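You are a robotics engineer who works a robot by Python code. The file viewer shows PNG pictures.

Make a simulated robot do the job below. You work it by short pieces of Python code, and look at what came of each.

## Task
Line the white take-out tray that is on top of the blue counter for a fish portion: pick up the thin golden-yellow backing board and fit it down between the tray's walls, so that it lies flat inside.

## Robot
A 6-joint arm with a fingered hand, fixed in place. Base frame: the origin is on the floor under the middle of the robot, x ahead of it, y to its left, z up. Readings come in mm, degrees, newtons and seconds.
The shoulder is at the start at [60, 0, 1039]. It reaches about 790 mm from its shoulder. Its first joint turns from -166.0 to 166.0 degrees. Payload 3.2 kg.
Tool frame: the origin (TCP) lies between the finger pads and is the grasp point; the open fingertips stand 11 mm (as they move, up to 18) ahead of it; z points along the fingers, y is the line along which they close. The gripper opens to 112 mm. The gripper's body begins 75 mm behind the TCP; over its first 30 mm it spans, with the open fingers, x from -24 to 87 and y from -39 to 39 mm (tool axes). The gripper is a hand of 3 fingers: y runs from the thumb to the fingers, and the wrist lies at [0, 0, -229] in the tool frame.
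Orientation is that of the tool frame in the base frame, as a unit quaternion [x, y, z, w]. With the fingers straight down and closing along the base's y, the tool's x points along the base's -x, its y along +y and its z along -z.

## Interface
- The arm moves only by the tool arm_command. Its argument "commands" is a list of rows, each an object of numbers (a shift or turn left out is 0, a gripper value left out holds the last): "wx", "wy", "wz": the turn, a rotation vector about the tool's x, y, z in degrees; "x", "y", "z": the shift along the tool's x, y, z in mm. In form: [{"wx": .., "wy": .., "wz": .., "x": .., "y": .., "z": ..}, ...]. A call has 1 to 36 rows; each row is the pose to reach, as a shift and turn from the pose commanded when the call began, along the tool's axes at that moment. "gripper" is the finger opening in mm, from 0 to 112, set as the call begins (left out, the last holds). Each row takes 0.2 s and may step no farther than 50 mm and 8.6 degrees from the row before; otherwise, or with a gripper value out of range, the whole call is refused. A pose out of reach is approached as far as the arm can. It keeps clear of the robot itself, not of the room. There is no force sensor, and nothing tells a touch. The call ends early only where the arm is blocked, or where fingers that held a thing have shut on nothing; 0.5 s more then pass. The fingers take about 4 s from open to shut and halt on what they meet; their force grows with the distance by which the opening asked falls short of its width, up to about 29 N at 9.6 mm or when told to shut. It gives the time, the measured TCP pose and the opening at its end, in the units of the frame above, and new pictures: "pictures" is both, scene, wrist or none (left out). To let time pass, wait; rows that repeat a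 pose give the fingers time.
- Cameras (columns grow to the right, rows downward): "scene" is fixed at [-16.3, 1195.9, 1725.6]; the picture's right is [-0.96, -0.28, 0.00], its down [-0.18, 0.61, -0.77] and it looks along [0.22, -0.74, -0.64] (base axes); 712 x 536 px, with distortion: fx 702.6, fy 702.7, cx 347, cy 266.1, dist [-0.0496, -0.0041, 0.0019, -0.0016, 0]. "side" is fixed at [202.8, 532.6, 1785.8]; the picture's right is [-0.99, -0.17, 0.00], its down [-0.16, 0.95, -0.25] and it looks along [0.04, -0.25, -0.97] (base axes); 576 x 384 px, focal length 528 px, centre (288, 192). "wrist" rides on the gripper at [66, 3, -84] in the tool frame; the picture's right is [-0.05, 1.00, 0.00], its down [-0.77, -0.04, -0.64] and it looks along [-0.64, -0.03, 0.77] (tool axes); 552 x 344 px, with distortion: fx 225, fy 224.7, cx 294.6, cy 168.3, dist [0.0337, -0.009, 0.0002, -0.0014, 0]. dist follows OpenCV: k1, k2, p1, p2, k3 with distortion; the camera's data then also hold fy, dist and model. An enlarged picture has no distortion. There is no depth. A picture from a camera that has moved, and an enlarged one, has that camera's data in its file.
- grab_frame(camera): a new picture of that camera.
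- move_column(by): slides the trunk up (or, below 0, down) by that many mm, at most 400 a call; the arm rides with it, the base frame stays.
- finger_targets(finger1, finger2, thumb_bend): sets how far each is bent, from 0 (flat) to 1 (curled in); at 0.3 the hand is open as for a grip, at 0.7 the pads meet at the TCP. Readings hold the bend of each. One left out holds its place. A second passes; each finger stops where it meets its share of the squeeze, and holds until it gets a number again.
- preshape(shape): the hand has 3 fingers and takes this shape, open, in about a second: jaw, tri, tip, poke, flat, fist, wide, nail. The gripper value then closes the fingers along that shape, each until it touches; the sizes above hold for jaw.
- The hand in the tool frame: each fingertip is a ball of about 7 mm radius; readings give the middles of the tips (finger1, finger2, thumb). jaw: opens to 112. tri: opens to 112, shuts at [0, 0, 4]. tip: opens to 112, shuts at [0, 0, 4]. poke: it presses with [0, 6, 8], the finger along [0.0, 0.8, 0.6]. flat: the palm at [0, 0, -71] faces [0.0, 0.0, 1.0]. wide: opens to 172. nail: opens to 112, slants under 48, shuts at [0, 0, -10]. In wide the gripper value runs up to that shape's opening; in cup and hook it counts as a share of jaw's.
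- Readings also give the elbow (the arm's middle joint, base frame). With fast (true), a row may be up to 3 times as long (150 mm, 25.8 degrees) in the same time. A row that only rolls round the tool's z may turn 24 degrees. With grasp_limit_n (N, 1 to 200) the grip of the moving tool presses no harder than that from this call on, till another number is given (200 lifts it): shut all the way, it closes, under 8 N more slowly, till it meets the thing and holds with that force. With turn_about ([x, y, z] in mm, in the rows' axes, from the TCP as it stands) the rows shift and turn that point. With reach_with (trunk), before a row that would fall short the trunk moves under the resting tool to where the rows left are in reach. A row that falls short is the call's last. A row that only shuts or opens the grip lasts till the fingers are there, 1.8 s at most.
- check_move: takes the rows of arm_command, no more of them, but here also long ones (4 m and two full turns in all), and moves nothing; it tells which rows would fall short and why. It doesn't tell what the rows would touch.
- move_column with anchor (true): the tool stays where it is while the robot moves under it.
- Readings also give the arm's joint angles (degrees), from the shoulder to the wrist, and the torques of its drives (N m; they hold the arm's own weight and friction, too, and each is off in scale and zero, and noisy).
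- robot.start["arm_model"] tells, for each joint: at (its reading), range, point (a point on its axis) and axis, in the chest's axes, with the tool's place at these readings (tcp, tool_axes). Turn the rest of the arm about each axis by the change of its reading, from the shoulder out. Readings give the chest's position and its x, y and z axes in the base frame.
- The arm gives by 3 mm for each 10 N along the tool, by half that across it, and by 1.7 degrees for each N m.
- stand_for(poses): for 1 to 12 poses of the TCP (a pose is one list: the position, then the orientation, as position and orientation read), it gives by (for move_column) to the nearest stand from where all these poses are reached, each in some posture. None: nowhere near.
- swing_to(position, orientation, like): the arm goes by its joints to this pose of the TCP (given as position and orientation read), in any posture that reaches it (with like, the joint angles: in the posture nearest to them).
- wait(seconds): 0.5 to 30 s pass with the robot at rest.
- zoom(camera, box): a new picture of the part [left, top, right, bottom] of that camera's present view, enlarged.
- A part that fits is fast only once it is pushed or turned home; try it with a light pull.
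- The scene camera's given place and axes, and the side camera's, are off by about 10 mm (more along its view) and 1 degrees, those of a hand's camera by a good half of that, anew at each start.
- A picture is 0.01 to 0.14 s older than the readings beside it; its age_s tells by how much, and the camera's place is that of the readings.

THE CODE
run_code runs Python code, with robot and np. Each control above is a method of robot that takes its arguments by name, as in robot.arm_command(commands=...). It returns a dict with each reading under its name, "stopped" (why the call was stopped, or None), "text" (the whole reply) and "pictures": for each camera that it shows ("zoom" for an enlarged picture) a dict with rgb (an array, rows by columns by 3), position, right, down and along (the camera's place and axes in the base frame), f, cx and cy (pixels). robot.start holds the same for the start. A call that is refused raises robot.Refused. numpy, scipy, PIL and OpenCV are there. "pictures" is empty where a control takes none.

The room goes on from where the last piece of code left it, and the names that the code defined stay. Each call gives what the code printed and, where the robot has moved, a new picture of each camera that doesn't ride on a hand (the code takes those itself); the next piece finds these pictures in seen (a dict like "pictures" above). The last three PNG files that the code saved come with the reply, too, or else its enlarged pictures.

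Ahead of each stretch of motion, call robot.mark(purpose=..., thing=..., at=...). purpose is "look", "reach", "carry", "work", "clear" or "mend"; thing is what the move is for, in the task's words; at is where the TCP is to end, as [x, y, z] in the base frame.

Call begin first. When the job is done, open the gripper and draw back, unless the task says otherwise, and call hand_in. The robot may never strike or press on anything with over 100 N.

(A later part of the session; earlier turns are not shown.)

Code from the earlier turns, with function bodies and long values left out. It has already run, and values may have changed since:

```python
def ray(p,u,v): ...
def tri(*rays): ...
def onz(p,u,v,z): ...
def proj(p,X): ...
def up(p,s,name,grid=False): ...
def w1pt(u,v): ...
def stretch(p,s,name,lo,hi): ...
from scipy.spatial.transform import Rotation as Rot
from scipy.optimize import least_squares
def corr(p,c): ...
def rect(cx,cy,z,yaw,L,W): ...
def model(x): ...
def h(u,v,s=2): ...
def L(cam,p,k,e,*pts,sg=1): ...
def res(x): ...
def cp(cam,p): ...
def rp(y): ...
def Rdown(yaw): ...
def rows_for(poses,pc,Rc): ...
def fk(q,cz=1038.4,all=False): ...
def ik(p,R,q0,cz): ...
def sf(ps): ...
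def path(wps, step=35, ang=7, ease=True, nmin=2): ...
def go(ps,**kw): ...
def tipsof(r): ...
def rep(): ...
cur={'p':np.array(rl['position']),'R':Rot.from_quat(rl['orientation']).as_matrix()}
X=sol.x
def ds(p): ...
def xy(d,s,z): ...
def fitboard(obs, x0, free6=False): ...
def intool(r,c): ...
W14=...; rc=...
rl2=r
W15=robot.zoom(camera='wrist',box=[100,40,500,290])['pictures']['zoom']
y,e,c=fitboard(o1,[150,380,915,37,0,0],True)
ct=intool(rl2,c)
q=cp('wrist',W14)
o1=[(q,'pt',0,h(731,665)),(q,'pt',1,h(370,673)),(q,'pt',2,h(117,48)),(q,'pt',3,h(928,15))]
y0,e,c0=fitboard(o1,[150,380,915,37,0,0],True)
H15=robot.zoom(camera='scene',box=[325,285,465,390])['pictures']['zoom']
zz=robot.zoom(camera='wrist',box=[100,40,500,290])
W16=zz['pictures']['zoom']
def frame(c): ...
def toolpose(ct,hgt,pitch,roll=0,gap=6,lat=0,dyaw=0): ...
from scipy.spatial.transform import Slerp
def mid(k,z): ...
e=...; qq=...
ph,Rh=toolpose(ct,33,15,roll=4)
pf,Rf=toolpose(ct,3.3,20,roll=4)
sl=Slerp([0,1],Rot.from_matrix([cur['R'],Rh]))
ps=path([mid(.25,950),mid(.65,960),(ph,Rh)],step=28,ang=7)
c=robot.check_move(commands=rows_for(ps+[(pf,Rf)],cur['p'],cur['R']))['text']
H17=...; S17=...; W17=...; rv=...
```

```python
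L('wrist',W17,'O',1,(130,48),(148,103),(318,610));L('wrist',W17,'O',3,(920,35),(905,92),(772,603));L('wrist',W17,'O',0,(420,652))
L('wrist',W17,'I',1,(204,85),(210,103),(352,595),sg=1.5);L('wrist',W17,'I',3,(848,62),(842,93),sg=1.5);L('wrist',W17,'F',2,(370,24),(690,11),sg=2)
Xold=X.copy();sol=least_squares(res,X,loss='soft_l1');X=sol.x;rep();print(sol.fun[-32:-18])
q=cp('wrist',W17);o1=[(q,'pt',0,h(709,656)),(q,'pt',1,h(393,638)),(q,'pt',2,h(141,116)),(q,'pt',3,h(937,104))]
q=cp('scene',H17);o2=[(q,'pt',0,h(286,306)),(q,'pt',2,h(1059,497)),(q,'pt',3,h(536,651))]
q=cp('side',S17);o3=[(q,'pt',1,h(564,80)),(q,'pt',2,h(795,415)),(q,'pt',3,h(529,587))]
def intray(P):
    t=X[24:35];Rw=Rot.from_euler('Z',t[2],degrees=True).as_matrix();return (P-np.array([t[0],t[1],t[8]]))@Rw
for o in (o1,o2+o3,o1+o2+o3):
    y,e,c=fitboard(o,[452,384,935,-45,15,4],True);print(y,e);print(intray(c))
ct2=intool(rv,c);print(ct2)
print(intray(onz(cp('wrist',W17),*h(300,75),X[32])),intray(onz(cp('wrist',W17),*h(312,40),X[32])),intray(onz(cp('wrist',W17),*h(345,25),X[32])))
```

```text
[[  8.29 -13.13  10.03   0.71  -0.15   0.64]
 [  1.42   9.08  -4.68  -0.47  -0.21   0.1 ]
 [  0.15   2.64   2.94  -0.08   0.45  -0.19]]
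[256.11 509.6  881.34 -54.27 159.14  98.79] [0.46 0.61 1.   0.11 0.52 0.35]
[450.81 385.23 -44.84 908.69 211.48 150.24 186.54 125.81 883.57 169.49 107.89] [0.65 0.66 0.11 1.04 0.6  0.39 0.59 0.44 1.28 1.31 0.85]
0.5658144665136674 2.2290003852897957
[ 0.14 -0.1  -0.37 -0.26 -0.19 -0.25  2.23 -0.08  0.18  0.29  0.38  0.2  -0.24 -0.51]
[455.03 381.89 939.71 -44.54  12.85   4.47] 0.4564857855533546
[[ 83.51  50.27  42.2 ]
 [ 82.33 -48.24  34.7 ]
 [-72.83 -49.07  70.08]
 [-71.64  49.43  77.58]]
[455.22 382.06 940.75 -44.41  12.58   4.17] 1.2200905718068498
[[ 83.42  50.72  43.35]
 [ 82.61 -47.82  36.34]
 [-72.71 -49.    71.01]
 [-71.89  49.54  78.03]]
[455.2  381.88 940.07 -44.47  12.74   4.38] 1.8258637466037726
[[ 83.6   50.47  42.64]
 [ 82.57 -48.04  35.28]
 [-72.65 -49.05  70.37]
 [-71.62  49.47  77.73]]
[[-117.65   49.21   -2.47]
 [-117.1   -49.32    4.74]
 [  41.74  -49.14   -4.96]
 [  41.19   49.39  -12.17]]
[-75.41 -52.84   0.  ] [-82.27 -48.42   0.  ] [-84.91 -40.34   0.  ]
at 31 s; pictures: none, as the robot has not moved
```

```python
ft=np.array(rv['fingertips'])
for th in (18,19,20,21,22):
    pf,Rf=toolpose(ct2,3.0,th,roll=4.3,gap=6.3,dyaw=0.3);print(th,pf,intray(ft@Rf.T+pf).ravel())
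pf,Rf=toolpose(ct2,3.0,20.5,roll=4.3,gap=6.3,dyaw=0.3);print(intray(ct2@Rf.T+pf))
Rm=Rot.from_quat(rv['orientation']).as_matrix()
pfc=pf+cur['p']-np.array(rv['position']);Rfc=Rf@Rm.T@cur['R']
sl=Slerp([0,1],Rot.from_matrix([cur['R'],Rfc]))
ps=[]
for k,kh in zip((.12,.34,.58,.78,.92,1),(.2,.5,.75,.9,.97,1)):
    p=cur['p']+(pfc-cur['p'])*np.array([kh,kh,k]);ps.append((p,sl(k).as_matrix()))
    print(intray(ct2@(ps[-1][1]@cur['R'].T@Rm).T+p-cur['p']+rv['position'])[:2].ravel())
c=robot.check_move(commands=rows_for(ps,cur['p'],cur['R']))['text'];print(c)
if 'every row is in reach' in c and intray(ft@Rf.T+pf)[:,2].min()>31:
    robot.mark(purpose='carry',thing='golden-yellow backing board',at=[float(v) for v in pf])
    r=go(ps);rw=r
    W18=robot.zoom(camera='wrist',box=[80,15,520,290])['pictures']['zoom'];up(W18,2,'a.png')
    H18=robot.zoom(camera='scene',box=[145,255,295,375])['pictures']['zoom'];up(H18,2,'b.png')
    S18=robot.zoom(camera='side',box=[85,135,235,290])['pictures']['zoom'];up(S18,2,'c.png')
```

```text
18 [426.1  408.57 919.91] [-45.5   51.36  34.6  -25.28  52.29  28.96 -34.48 -56.07  31.48]
19 [426.53 408.15 921.87] [-44.93  51.36  36.76 -24.81  52.29  30.76 -33.96 -56.07  33.46]
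20 [426.98 407.71 923.81] [-44.32  51.37  38.9  -24.31  52.29  32.55 -33.42 -56.07  35.42]
21 [427.46 407.24 925.75] [-43.68  51.37  41.03 -23.78  52.3   34.33 -32.83 -56.06  37.37]
22 [427.96 406.75 927.67] [-43.    51.37  43.15 -23.21  52.3   36.11 -32.22 -56.06  39.31]
[[ 80.53  49.04   9.27]
 [ 78.46 -49.48   2.33]
 [-70.61 -50.26  58.07]
 [-68.53  48.26  65.  ]]
[ 83.36  50.2   38.61  82.2  -48.32  31.3 ]
[ 82.82  49.78  31.25  81.43 -48.73  24.02]
[ 82.11  49.43  23.23  80.46 -49.09  16.1 ]
[ 81.41  49.21  16.57  79.56 -49.32   9.53]
[ 80.86  49.1   11.92  78.87 -49.43   4.95]
[ 80.53  49.04   9.27  78.46 -49.48   2.33]
every row is in reach
fingertips at the last pose, as now bent (base frame): [[457.0, 452.0, 923.0], [471.0, 438.0, 917.0], [388.0, 368.0, 920.0]]
time_s: 32.8
position: [427.7, 406.9, 925.7]
orientation: [0.378, 0.914, 0.056, -0.138]
grip_width: 95.8
shape: jaw
bend: [0.37, 0.37, 0.36]
fingertips: [[10.4, 52.3, 4.6], [-10.6, 53.1, 5.0], [-0.4, -55.2, 4.8]]
joint angles: [-40.9, 68.5, 0.0, 35.0, -10.8, 93.8, -36.2]
joint torques: [0.24, -14.8, 0.66, -4.28, 0.15, 0.18, 0.09]
elbow: [275.4, 186.5, 1173.5]
joints allow a turn about the tool's z of: [200.0, -130.0]
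trunk travel left (down, up): [-578.0, 12.0]
chest position: [0.3, 0.2, 1094.8]
chest axes: [[1.0, 0.0, 0.0], [0.0, 1.0, -0.0001], [0.0, 0.0001, 1.0]]
stopped None cmd [427.41 406.3  925.63] err [0.29 0.6  0.07] [0.03 0.4  0.24]
at 33 s; pictures: scene, side, a.png, b.png, c.png
```

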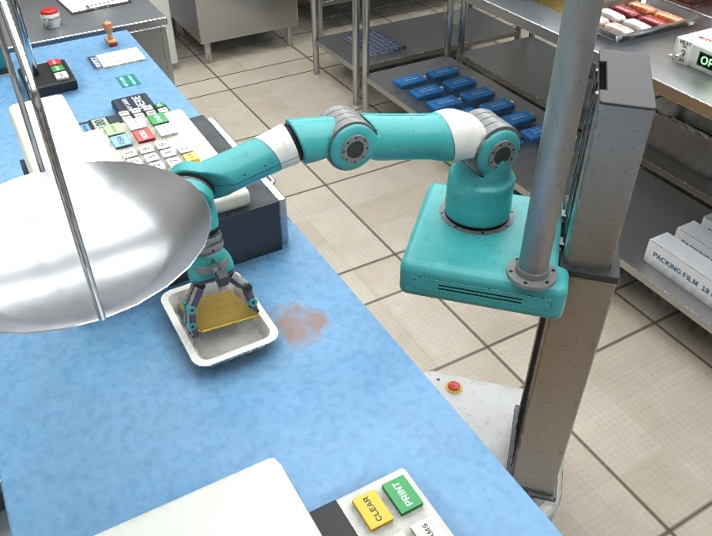

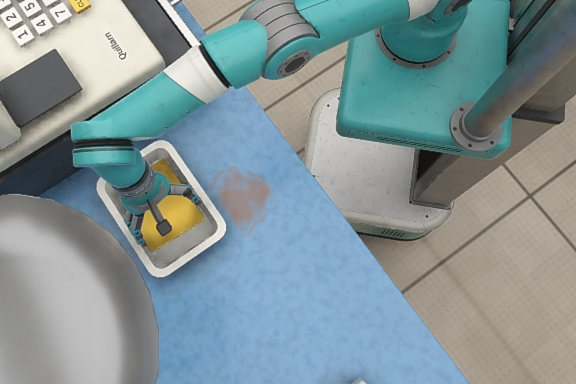

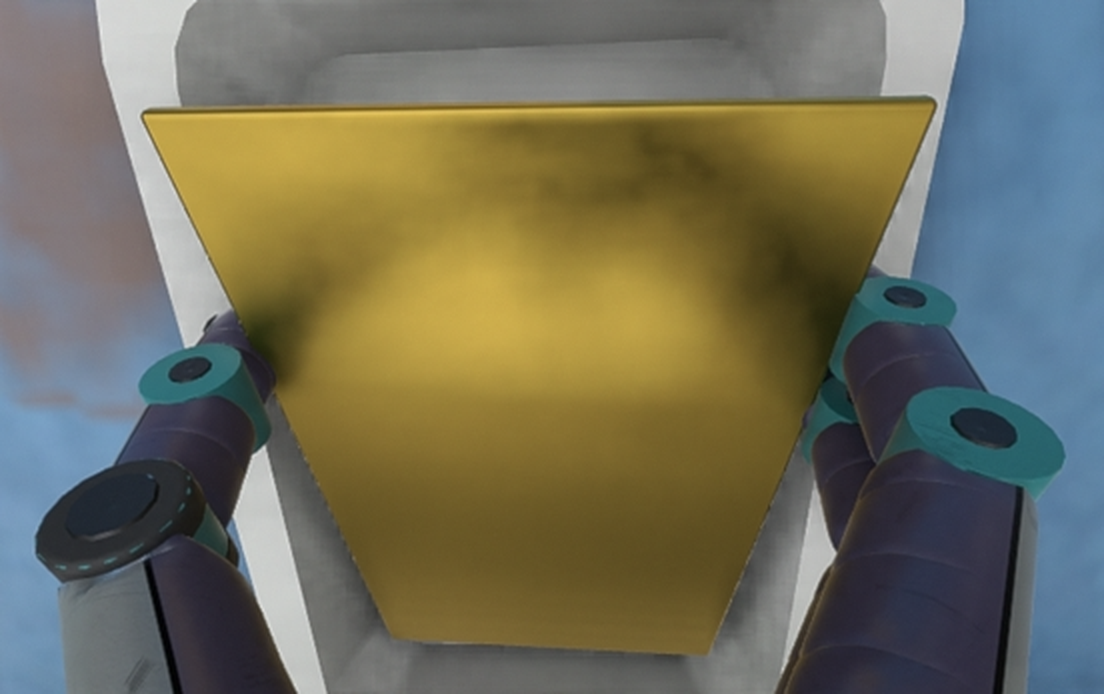

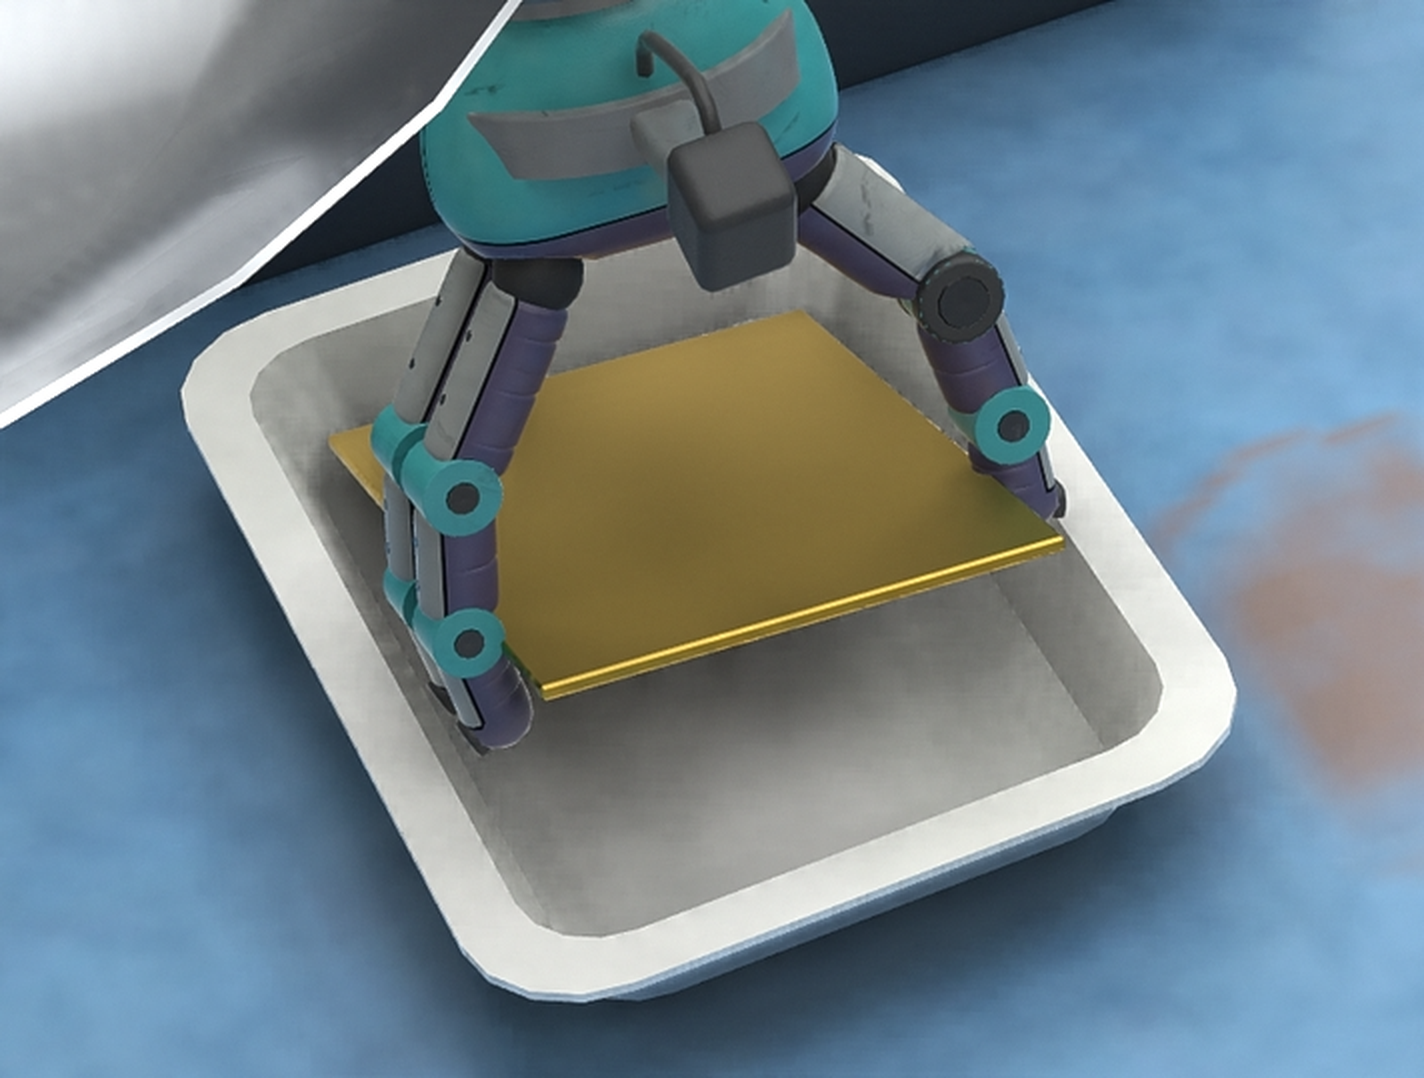

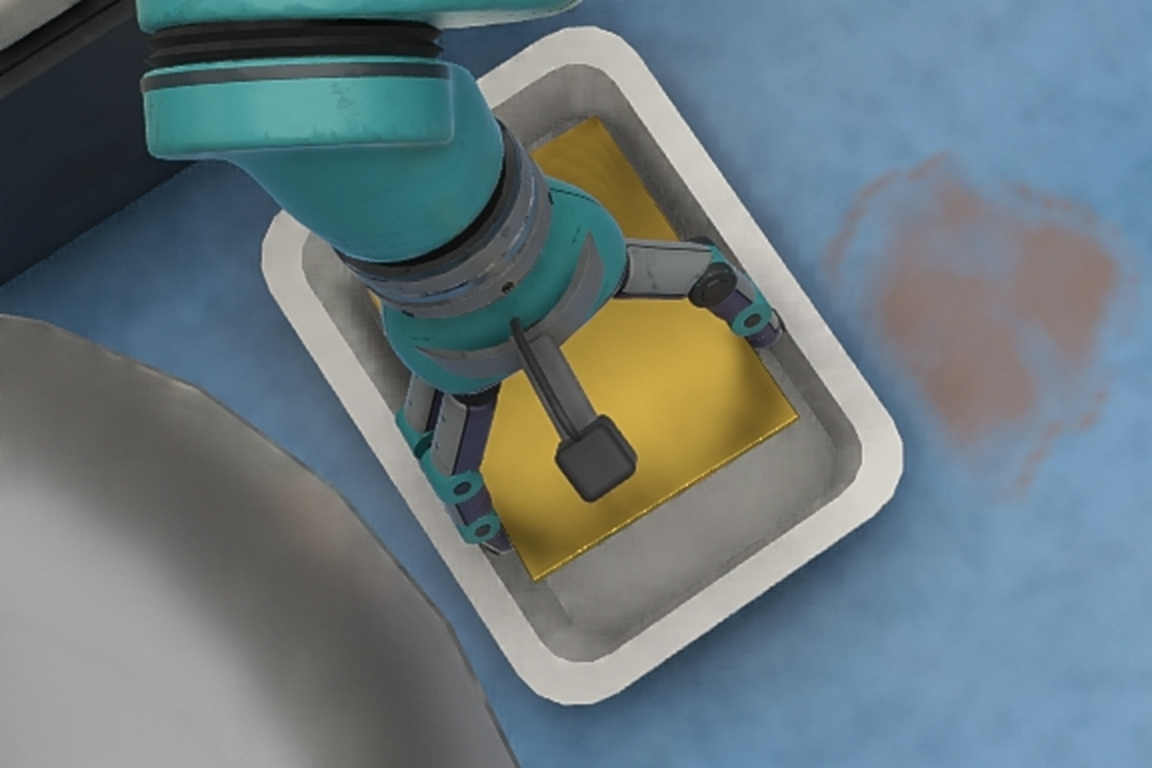

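```python
q=cp('wrist',W18);o1=[(q,'pt',0,h(709,655)),(q,'pt',1,h(393,639)),(q,'pt',2,h(141,116)),(q,'pt',3,h(937,103))]
q=cp('scene',H18);o2=[(q,'pt',0,h(327,438)),(q,'pt',1,h(804,309)),(q,'pt',2,h(1063,539)),(q,'pt',3,h(543,689))]
q=cp('side',S18);o3=[(q,'pt',1,h(597,115)),(q,'pt',2,h(799,417)),(q,'pt',3,h(534,581))]
y,e,c=fitboard(o1+o2+o3,[452,384,920,-45,20,4],True);print(y,e);ci=intray(c);print(ci)
if np.abs(ci[:,1]).max()<52.5 and 76<ci[:2,0].mean()<82.5:
    pr=cur['p']+cur['R'][:,1]*min(1.5,max(0,0.3-ci[:,1].mean()))+[0,0,-1.2]
    robot.mark(purpose='clear',thing='golden-yellow backing board',at=[float(v) for v in pr])
    r=go([(pr,cur['R']),(pr,cur['R'])],gripper=106);rr=r
    W19=robot.zoom(camera='wrist',box=[80,15,520,290])['pictures']['zoom'];up(W19,2,'a.png')
    H19=robot.zoom(camera='scene',box=[145,255,295,375])['pictures']['zoom'];up(H19,2,'b.png')
    S19=robot.zoom(camera='side',box=[85,135,235,290])['pictures']['zoom'];up(S19,2,'c.png')
```

```text
[453.45 381.4  917.16 -45.05  20.37   3.82] 3.2702445526707606
[[ 80.48  48.16   8.98]
 [ 77.85 -50.4    2.82]
 [-71.34 -49.88  58.2 ]
 [-68.71  48.69  64.36]]
time_s: 33.6
position: [429.7, 406.8, 924.7]
orientation: [0.378, 0.914, 0.057, -0.138]
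grip_width: 102.5
shape: jaw
bend: [0.34, 0.34, 0.34]
fingertips: [[10.0, 57.6, 4.8], [-10.2, 57.1, 5.1], [0.0, -58.9, 4.1]]
joint angles: [-40.9, 69.0, 0.0, 34.3, -11.0, 94.2, -36.3]
joint torques: [0.55, -14.86, 0.7, -4.51, 0.09, 0.23, 0.06]
elbow: [276.2, 189.4, 1168.1]
joints allow a turn about the tool's z of: [200.0, -130.0]
trunk travel left (down, up): [-578.0, 12.0]
chest position: [0.3, 0.3, 1094.8]
chest axes: [[1.0, 0.0, 0.0], [0.0, 1.0, -0.0002], [0.0, 0.0002, 1.0]]
stopped None cmd [428.23 407.12 924.43] err [ 1.47 -0.32  0.27] [-0.08  0.44  0.22]
at 34 s; pictures: scene, side, a.png, b.png, c.png
```

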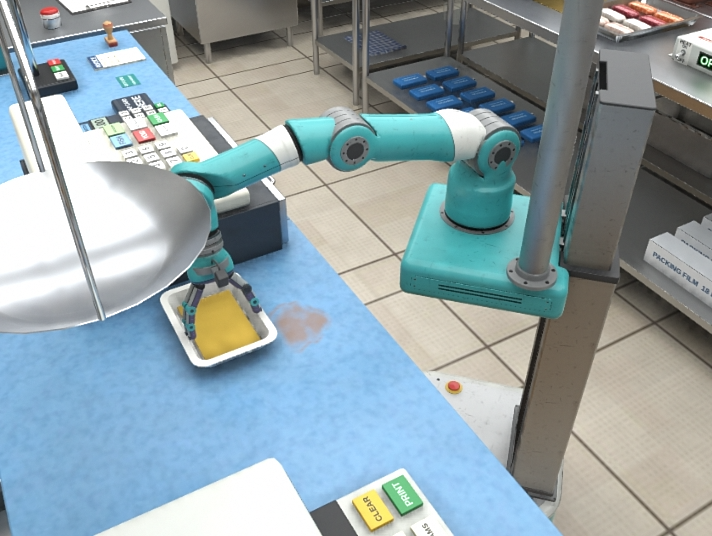

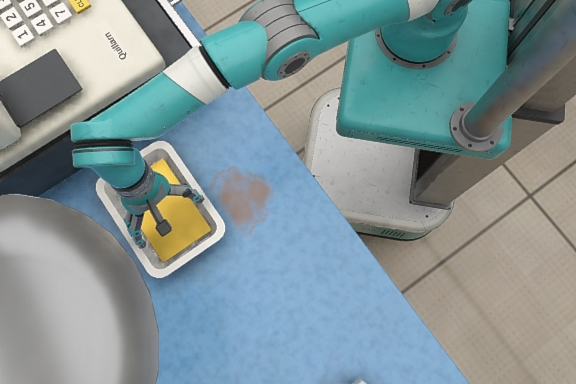

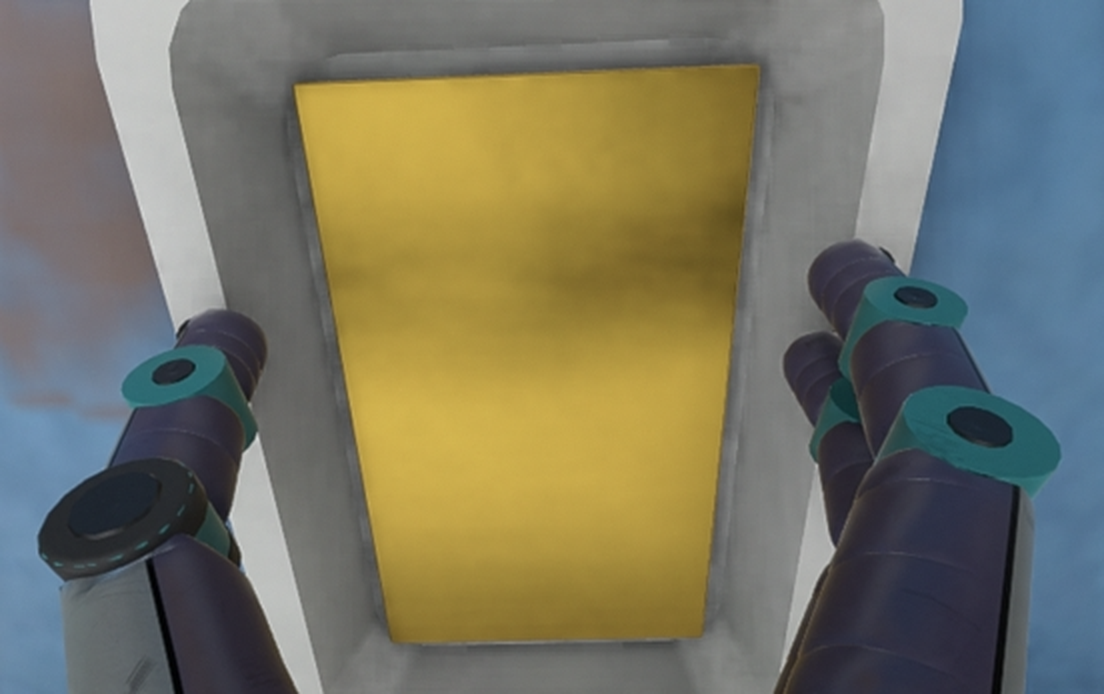

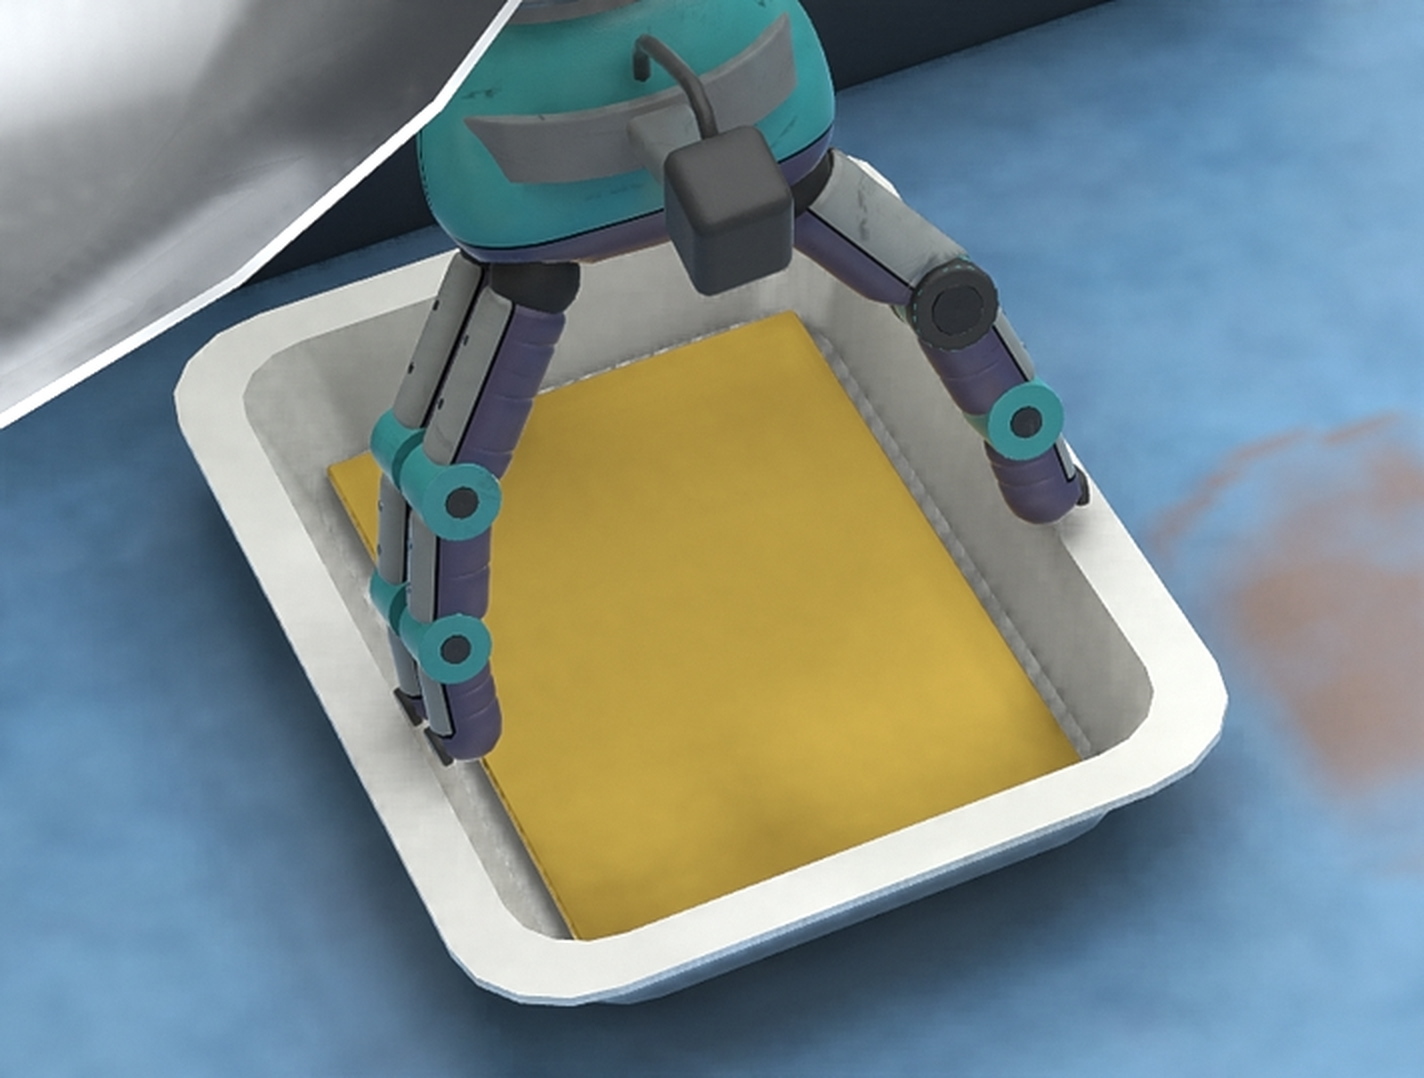

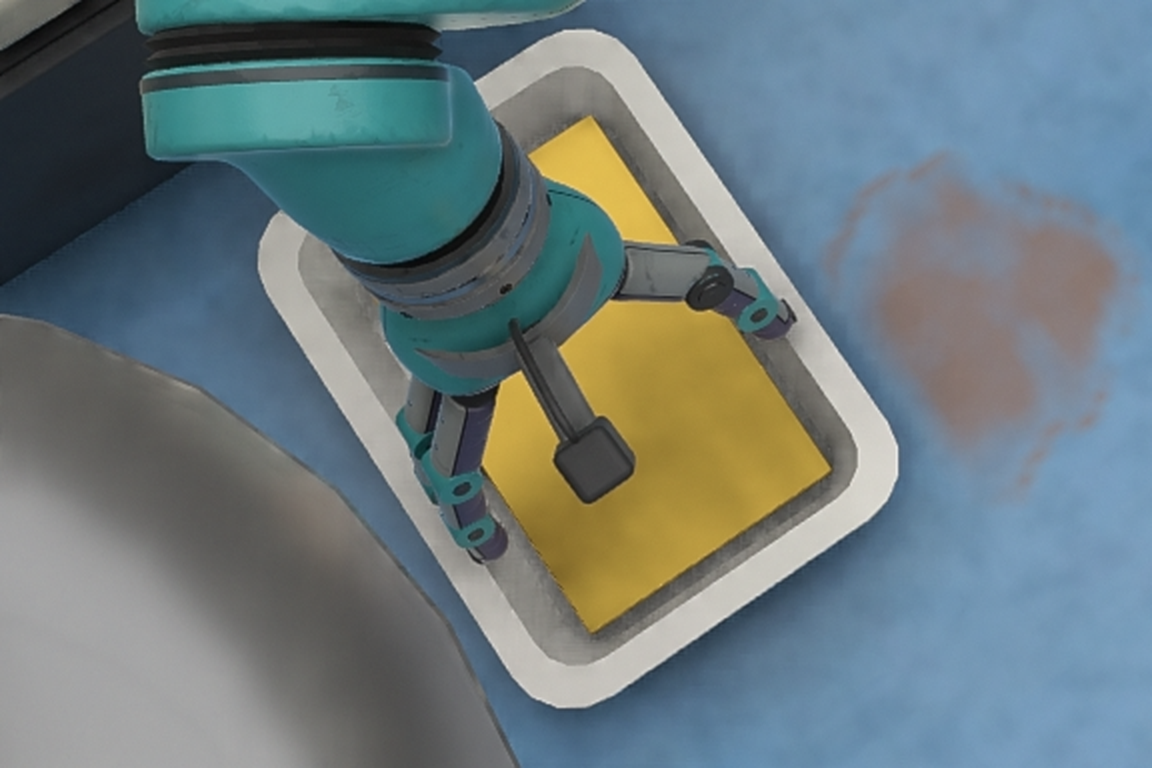

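```python
q=cp('wrist',W19);o1=[(q,'pt',0,h(703,638)),(q,'pt',1,h(391,642)),(q,'pt',2,h(294,85)),(q,'pt',3,h(760,64))]
q=cp('scene',H19);o2=[(q,'pt',0,h(327,466)),(q,'pt',1,h(794,310))]
q=cp('side',S19);o3=[(q,'pt',1,h(591,116)),(q,'pt',2,h(832,470)),(q,'pt',3,h(592,633))]
for o in (o1,o1+o2+o3):
    y,e,c=fitboard(o,[452,384,886,-45,0,0],True);print(y,e);print(intray(c))
dc,sc_=ds(cur['p'])
pe=xy(450,0,1030)
ps=path([(xy(dc-1,sc_,940),cur['R']),(xy(dc-35,sc_+3,985),Slerp([0,1],Rot.from_matrix([cur['R'],Rdown(135)]))(.4).as_matrix()),(pe,Rdown(135))],step=28)
print(len(ps),robot.check_move(commands=rows_for(ps,cur['p'],cur['R']))['text'])
qq=np.array(rr['joint angles'])
for p,R in ps:
    qq,e=ik(p,R,qq,1094.7);J=fk(qq,1094.7,True)[2];print(ds(p),round(p[2]),'pan',round(np.linalg.norm(J[5,:2]-[496.7,626.6])-172),round(J[5,2]))
```

```text
[448.4  386.1  885.33 -45.04  -0.01   0.56] 0.6006118141955596
[[ 77.42  48.03   2.26]
 [ 77.07 -50.76   1.29]
 [-82.07 -50.2    1.27]
 [-81.72  48.58   2.24]]
[449.95 386.23 887.16 -44.76   0.26   0.16] 3.881498018719867
[[ 78.18  49.61   3.36]
 [ 78.32 -49.18   3.09]
 [-80.81 -49.42   3.82]
 [-80.96  49.37   4.09]]
9 every row is in reach
fingertips at the last pose, as now bent (base frame): [[353.0, 366.0, 1025.0], [367.0, 353.0, 1025.0], [276.0, 276.0, 1026.0]]
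[589.87 -14.92] 938 pan 95 1157
[583.96 -14.51] 955 pan 97 1176
[568.22 -13.11] 974 pan 101 1198
[549.37 -11.3 ] 990 pan 110 1215
[528.96  -9.18] 1003 pan 122 1230
[506.86  -6.72] 1015 pan 138 1243
[484.8   -4.17] 1023 pan 155 1251
[465.    -1.81] 1028 pan 171 1256
[450.   0.] 1030 pan 184 1259
at 34 s; pictures: scene, side
```

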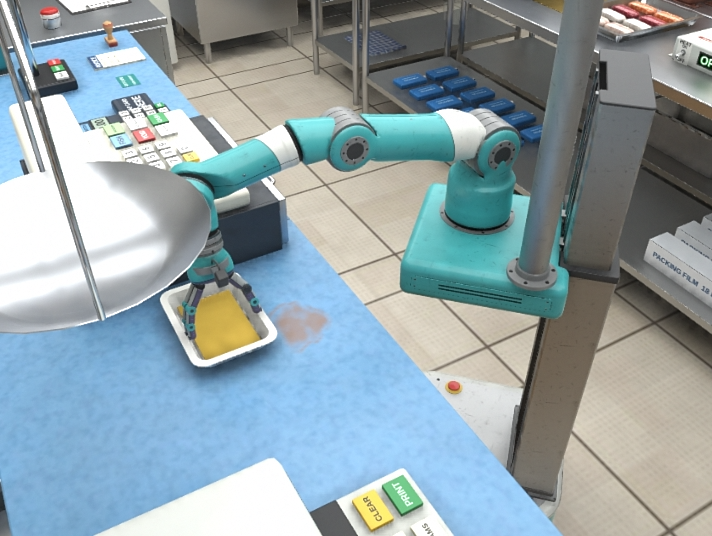

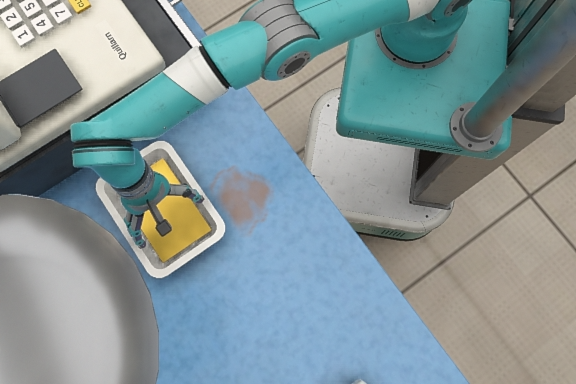

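```python
robot.mark(purpose='clear',thing='white take-out tray',at=[float(v) for v in pe])
r=go(ps)
H20=robot.zoom(camera='scene',box=[145,255,295,375])['pictures']['zoom'];up(H20,1,'b.png')
S20=robot.zoom(camera='side',box=[85,135,235,290])['pictures']['zoom'];up(S20,2,'c.png')
```

```text
time_s: 36.3
position: [318.8, 317.9, 1030.0]
orientation: [0.383, 0.924, 0.001, -0.001]
grip_width: 107.2
shape: jaw
bend: [0.32, 0.32, 0.32]
fingertips: [[10.3, 59.9, 4.8], [-9.7, 60.1, 5.1], [0.0, -60.9, 4.2]]
joint angles: [-50.8, 26.2, 0.0, 90.5, -20.8, 74.5, -15.0]
joint torques: [0.28, -9.74, 0.62, -4.62, -0.1, 0.2, 0.1]
elbow: [161.8, 125.3, 1344.7]
joints allow a turn about the tool's z of: [180.0, -150.0]
trunk travel left (down, up): [-578.0, 12.0]
chest position: [0.2, 0.3, 1094.8]
chest axes: [[1.0, 0.0, 0.0001], [0.0, 1.0, -0.0002], [-0.0001, 0.0002, 1.0]]
stopped None cmd [ 318.2  318.2 1030. ] err [ 0.6 -0.3  0. ] [-0.06  0.15  0.03]
at 36 s; pictures: scene, side, b.png, c.png
```

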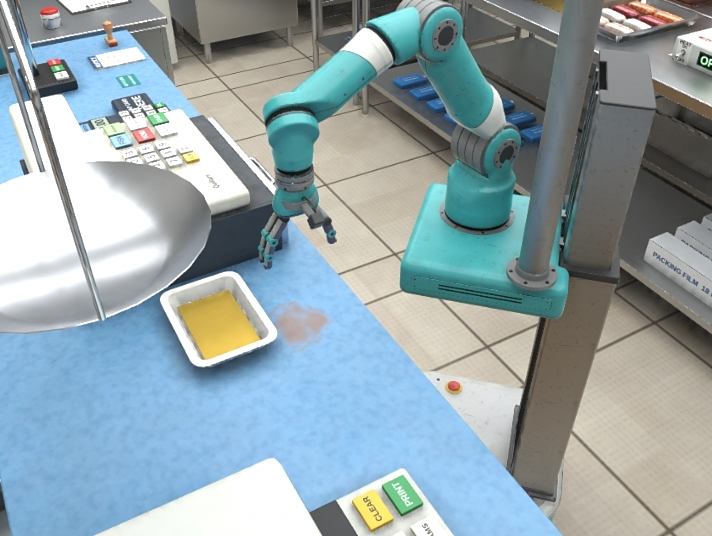

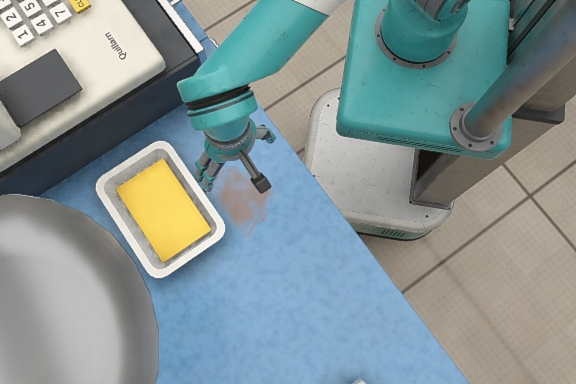

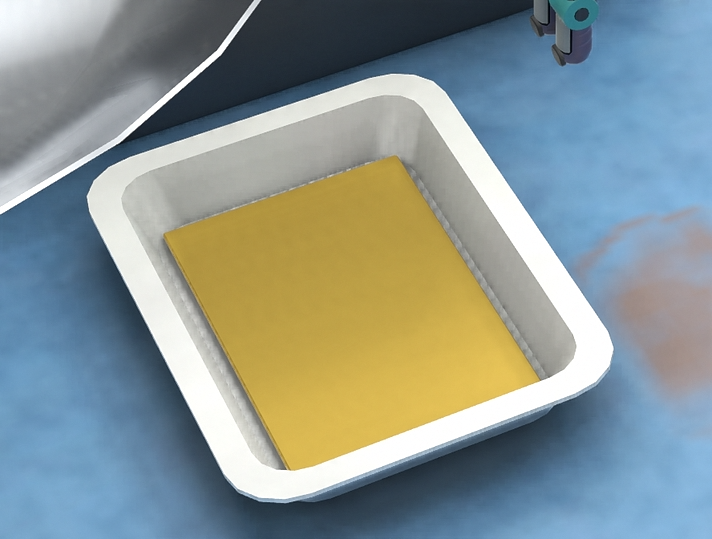

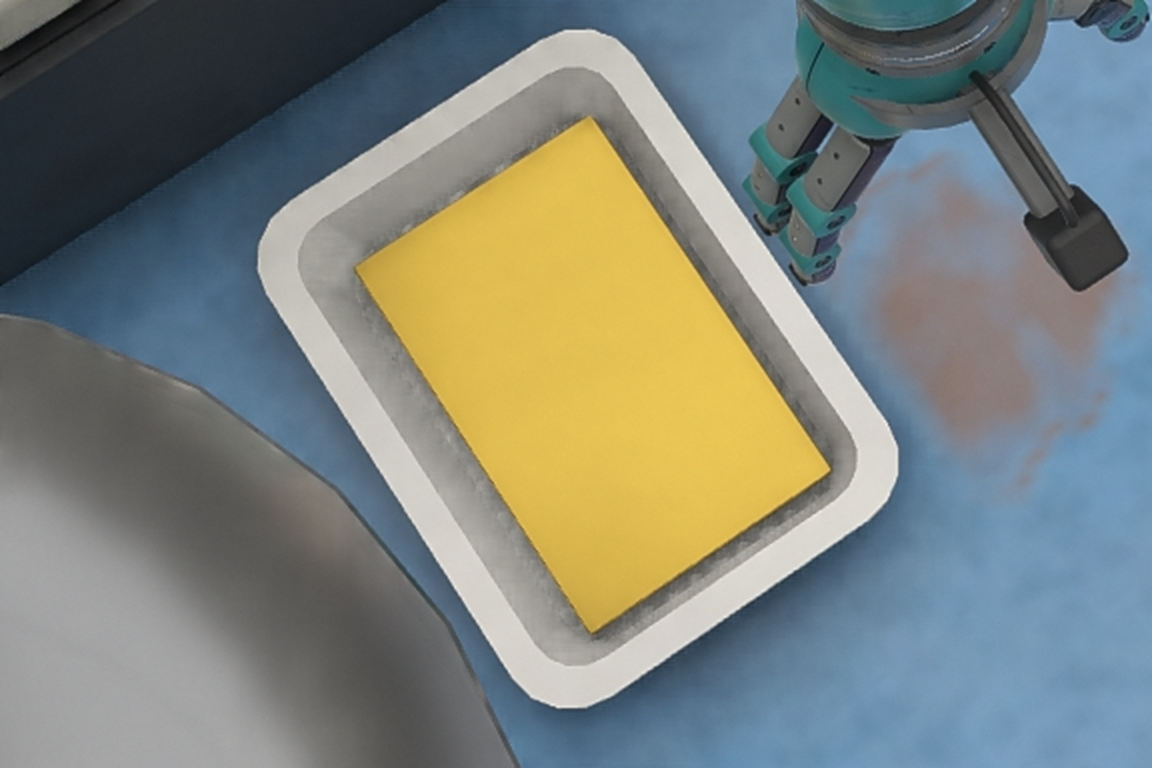

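Request:
hand_in()

```text
Handed in.
```

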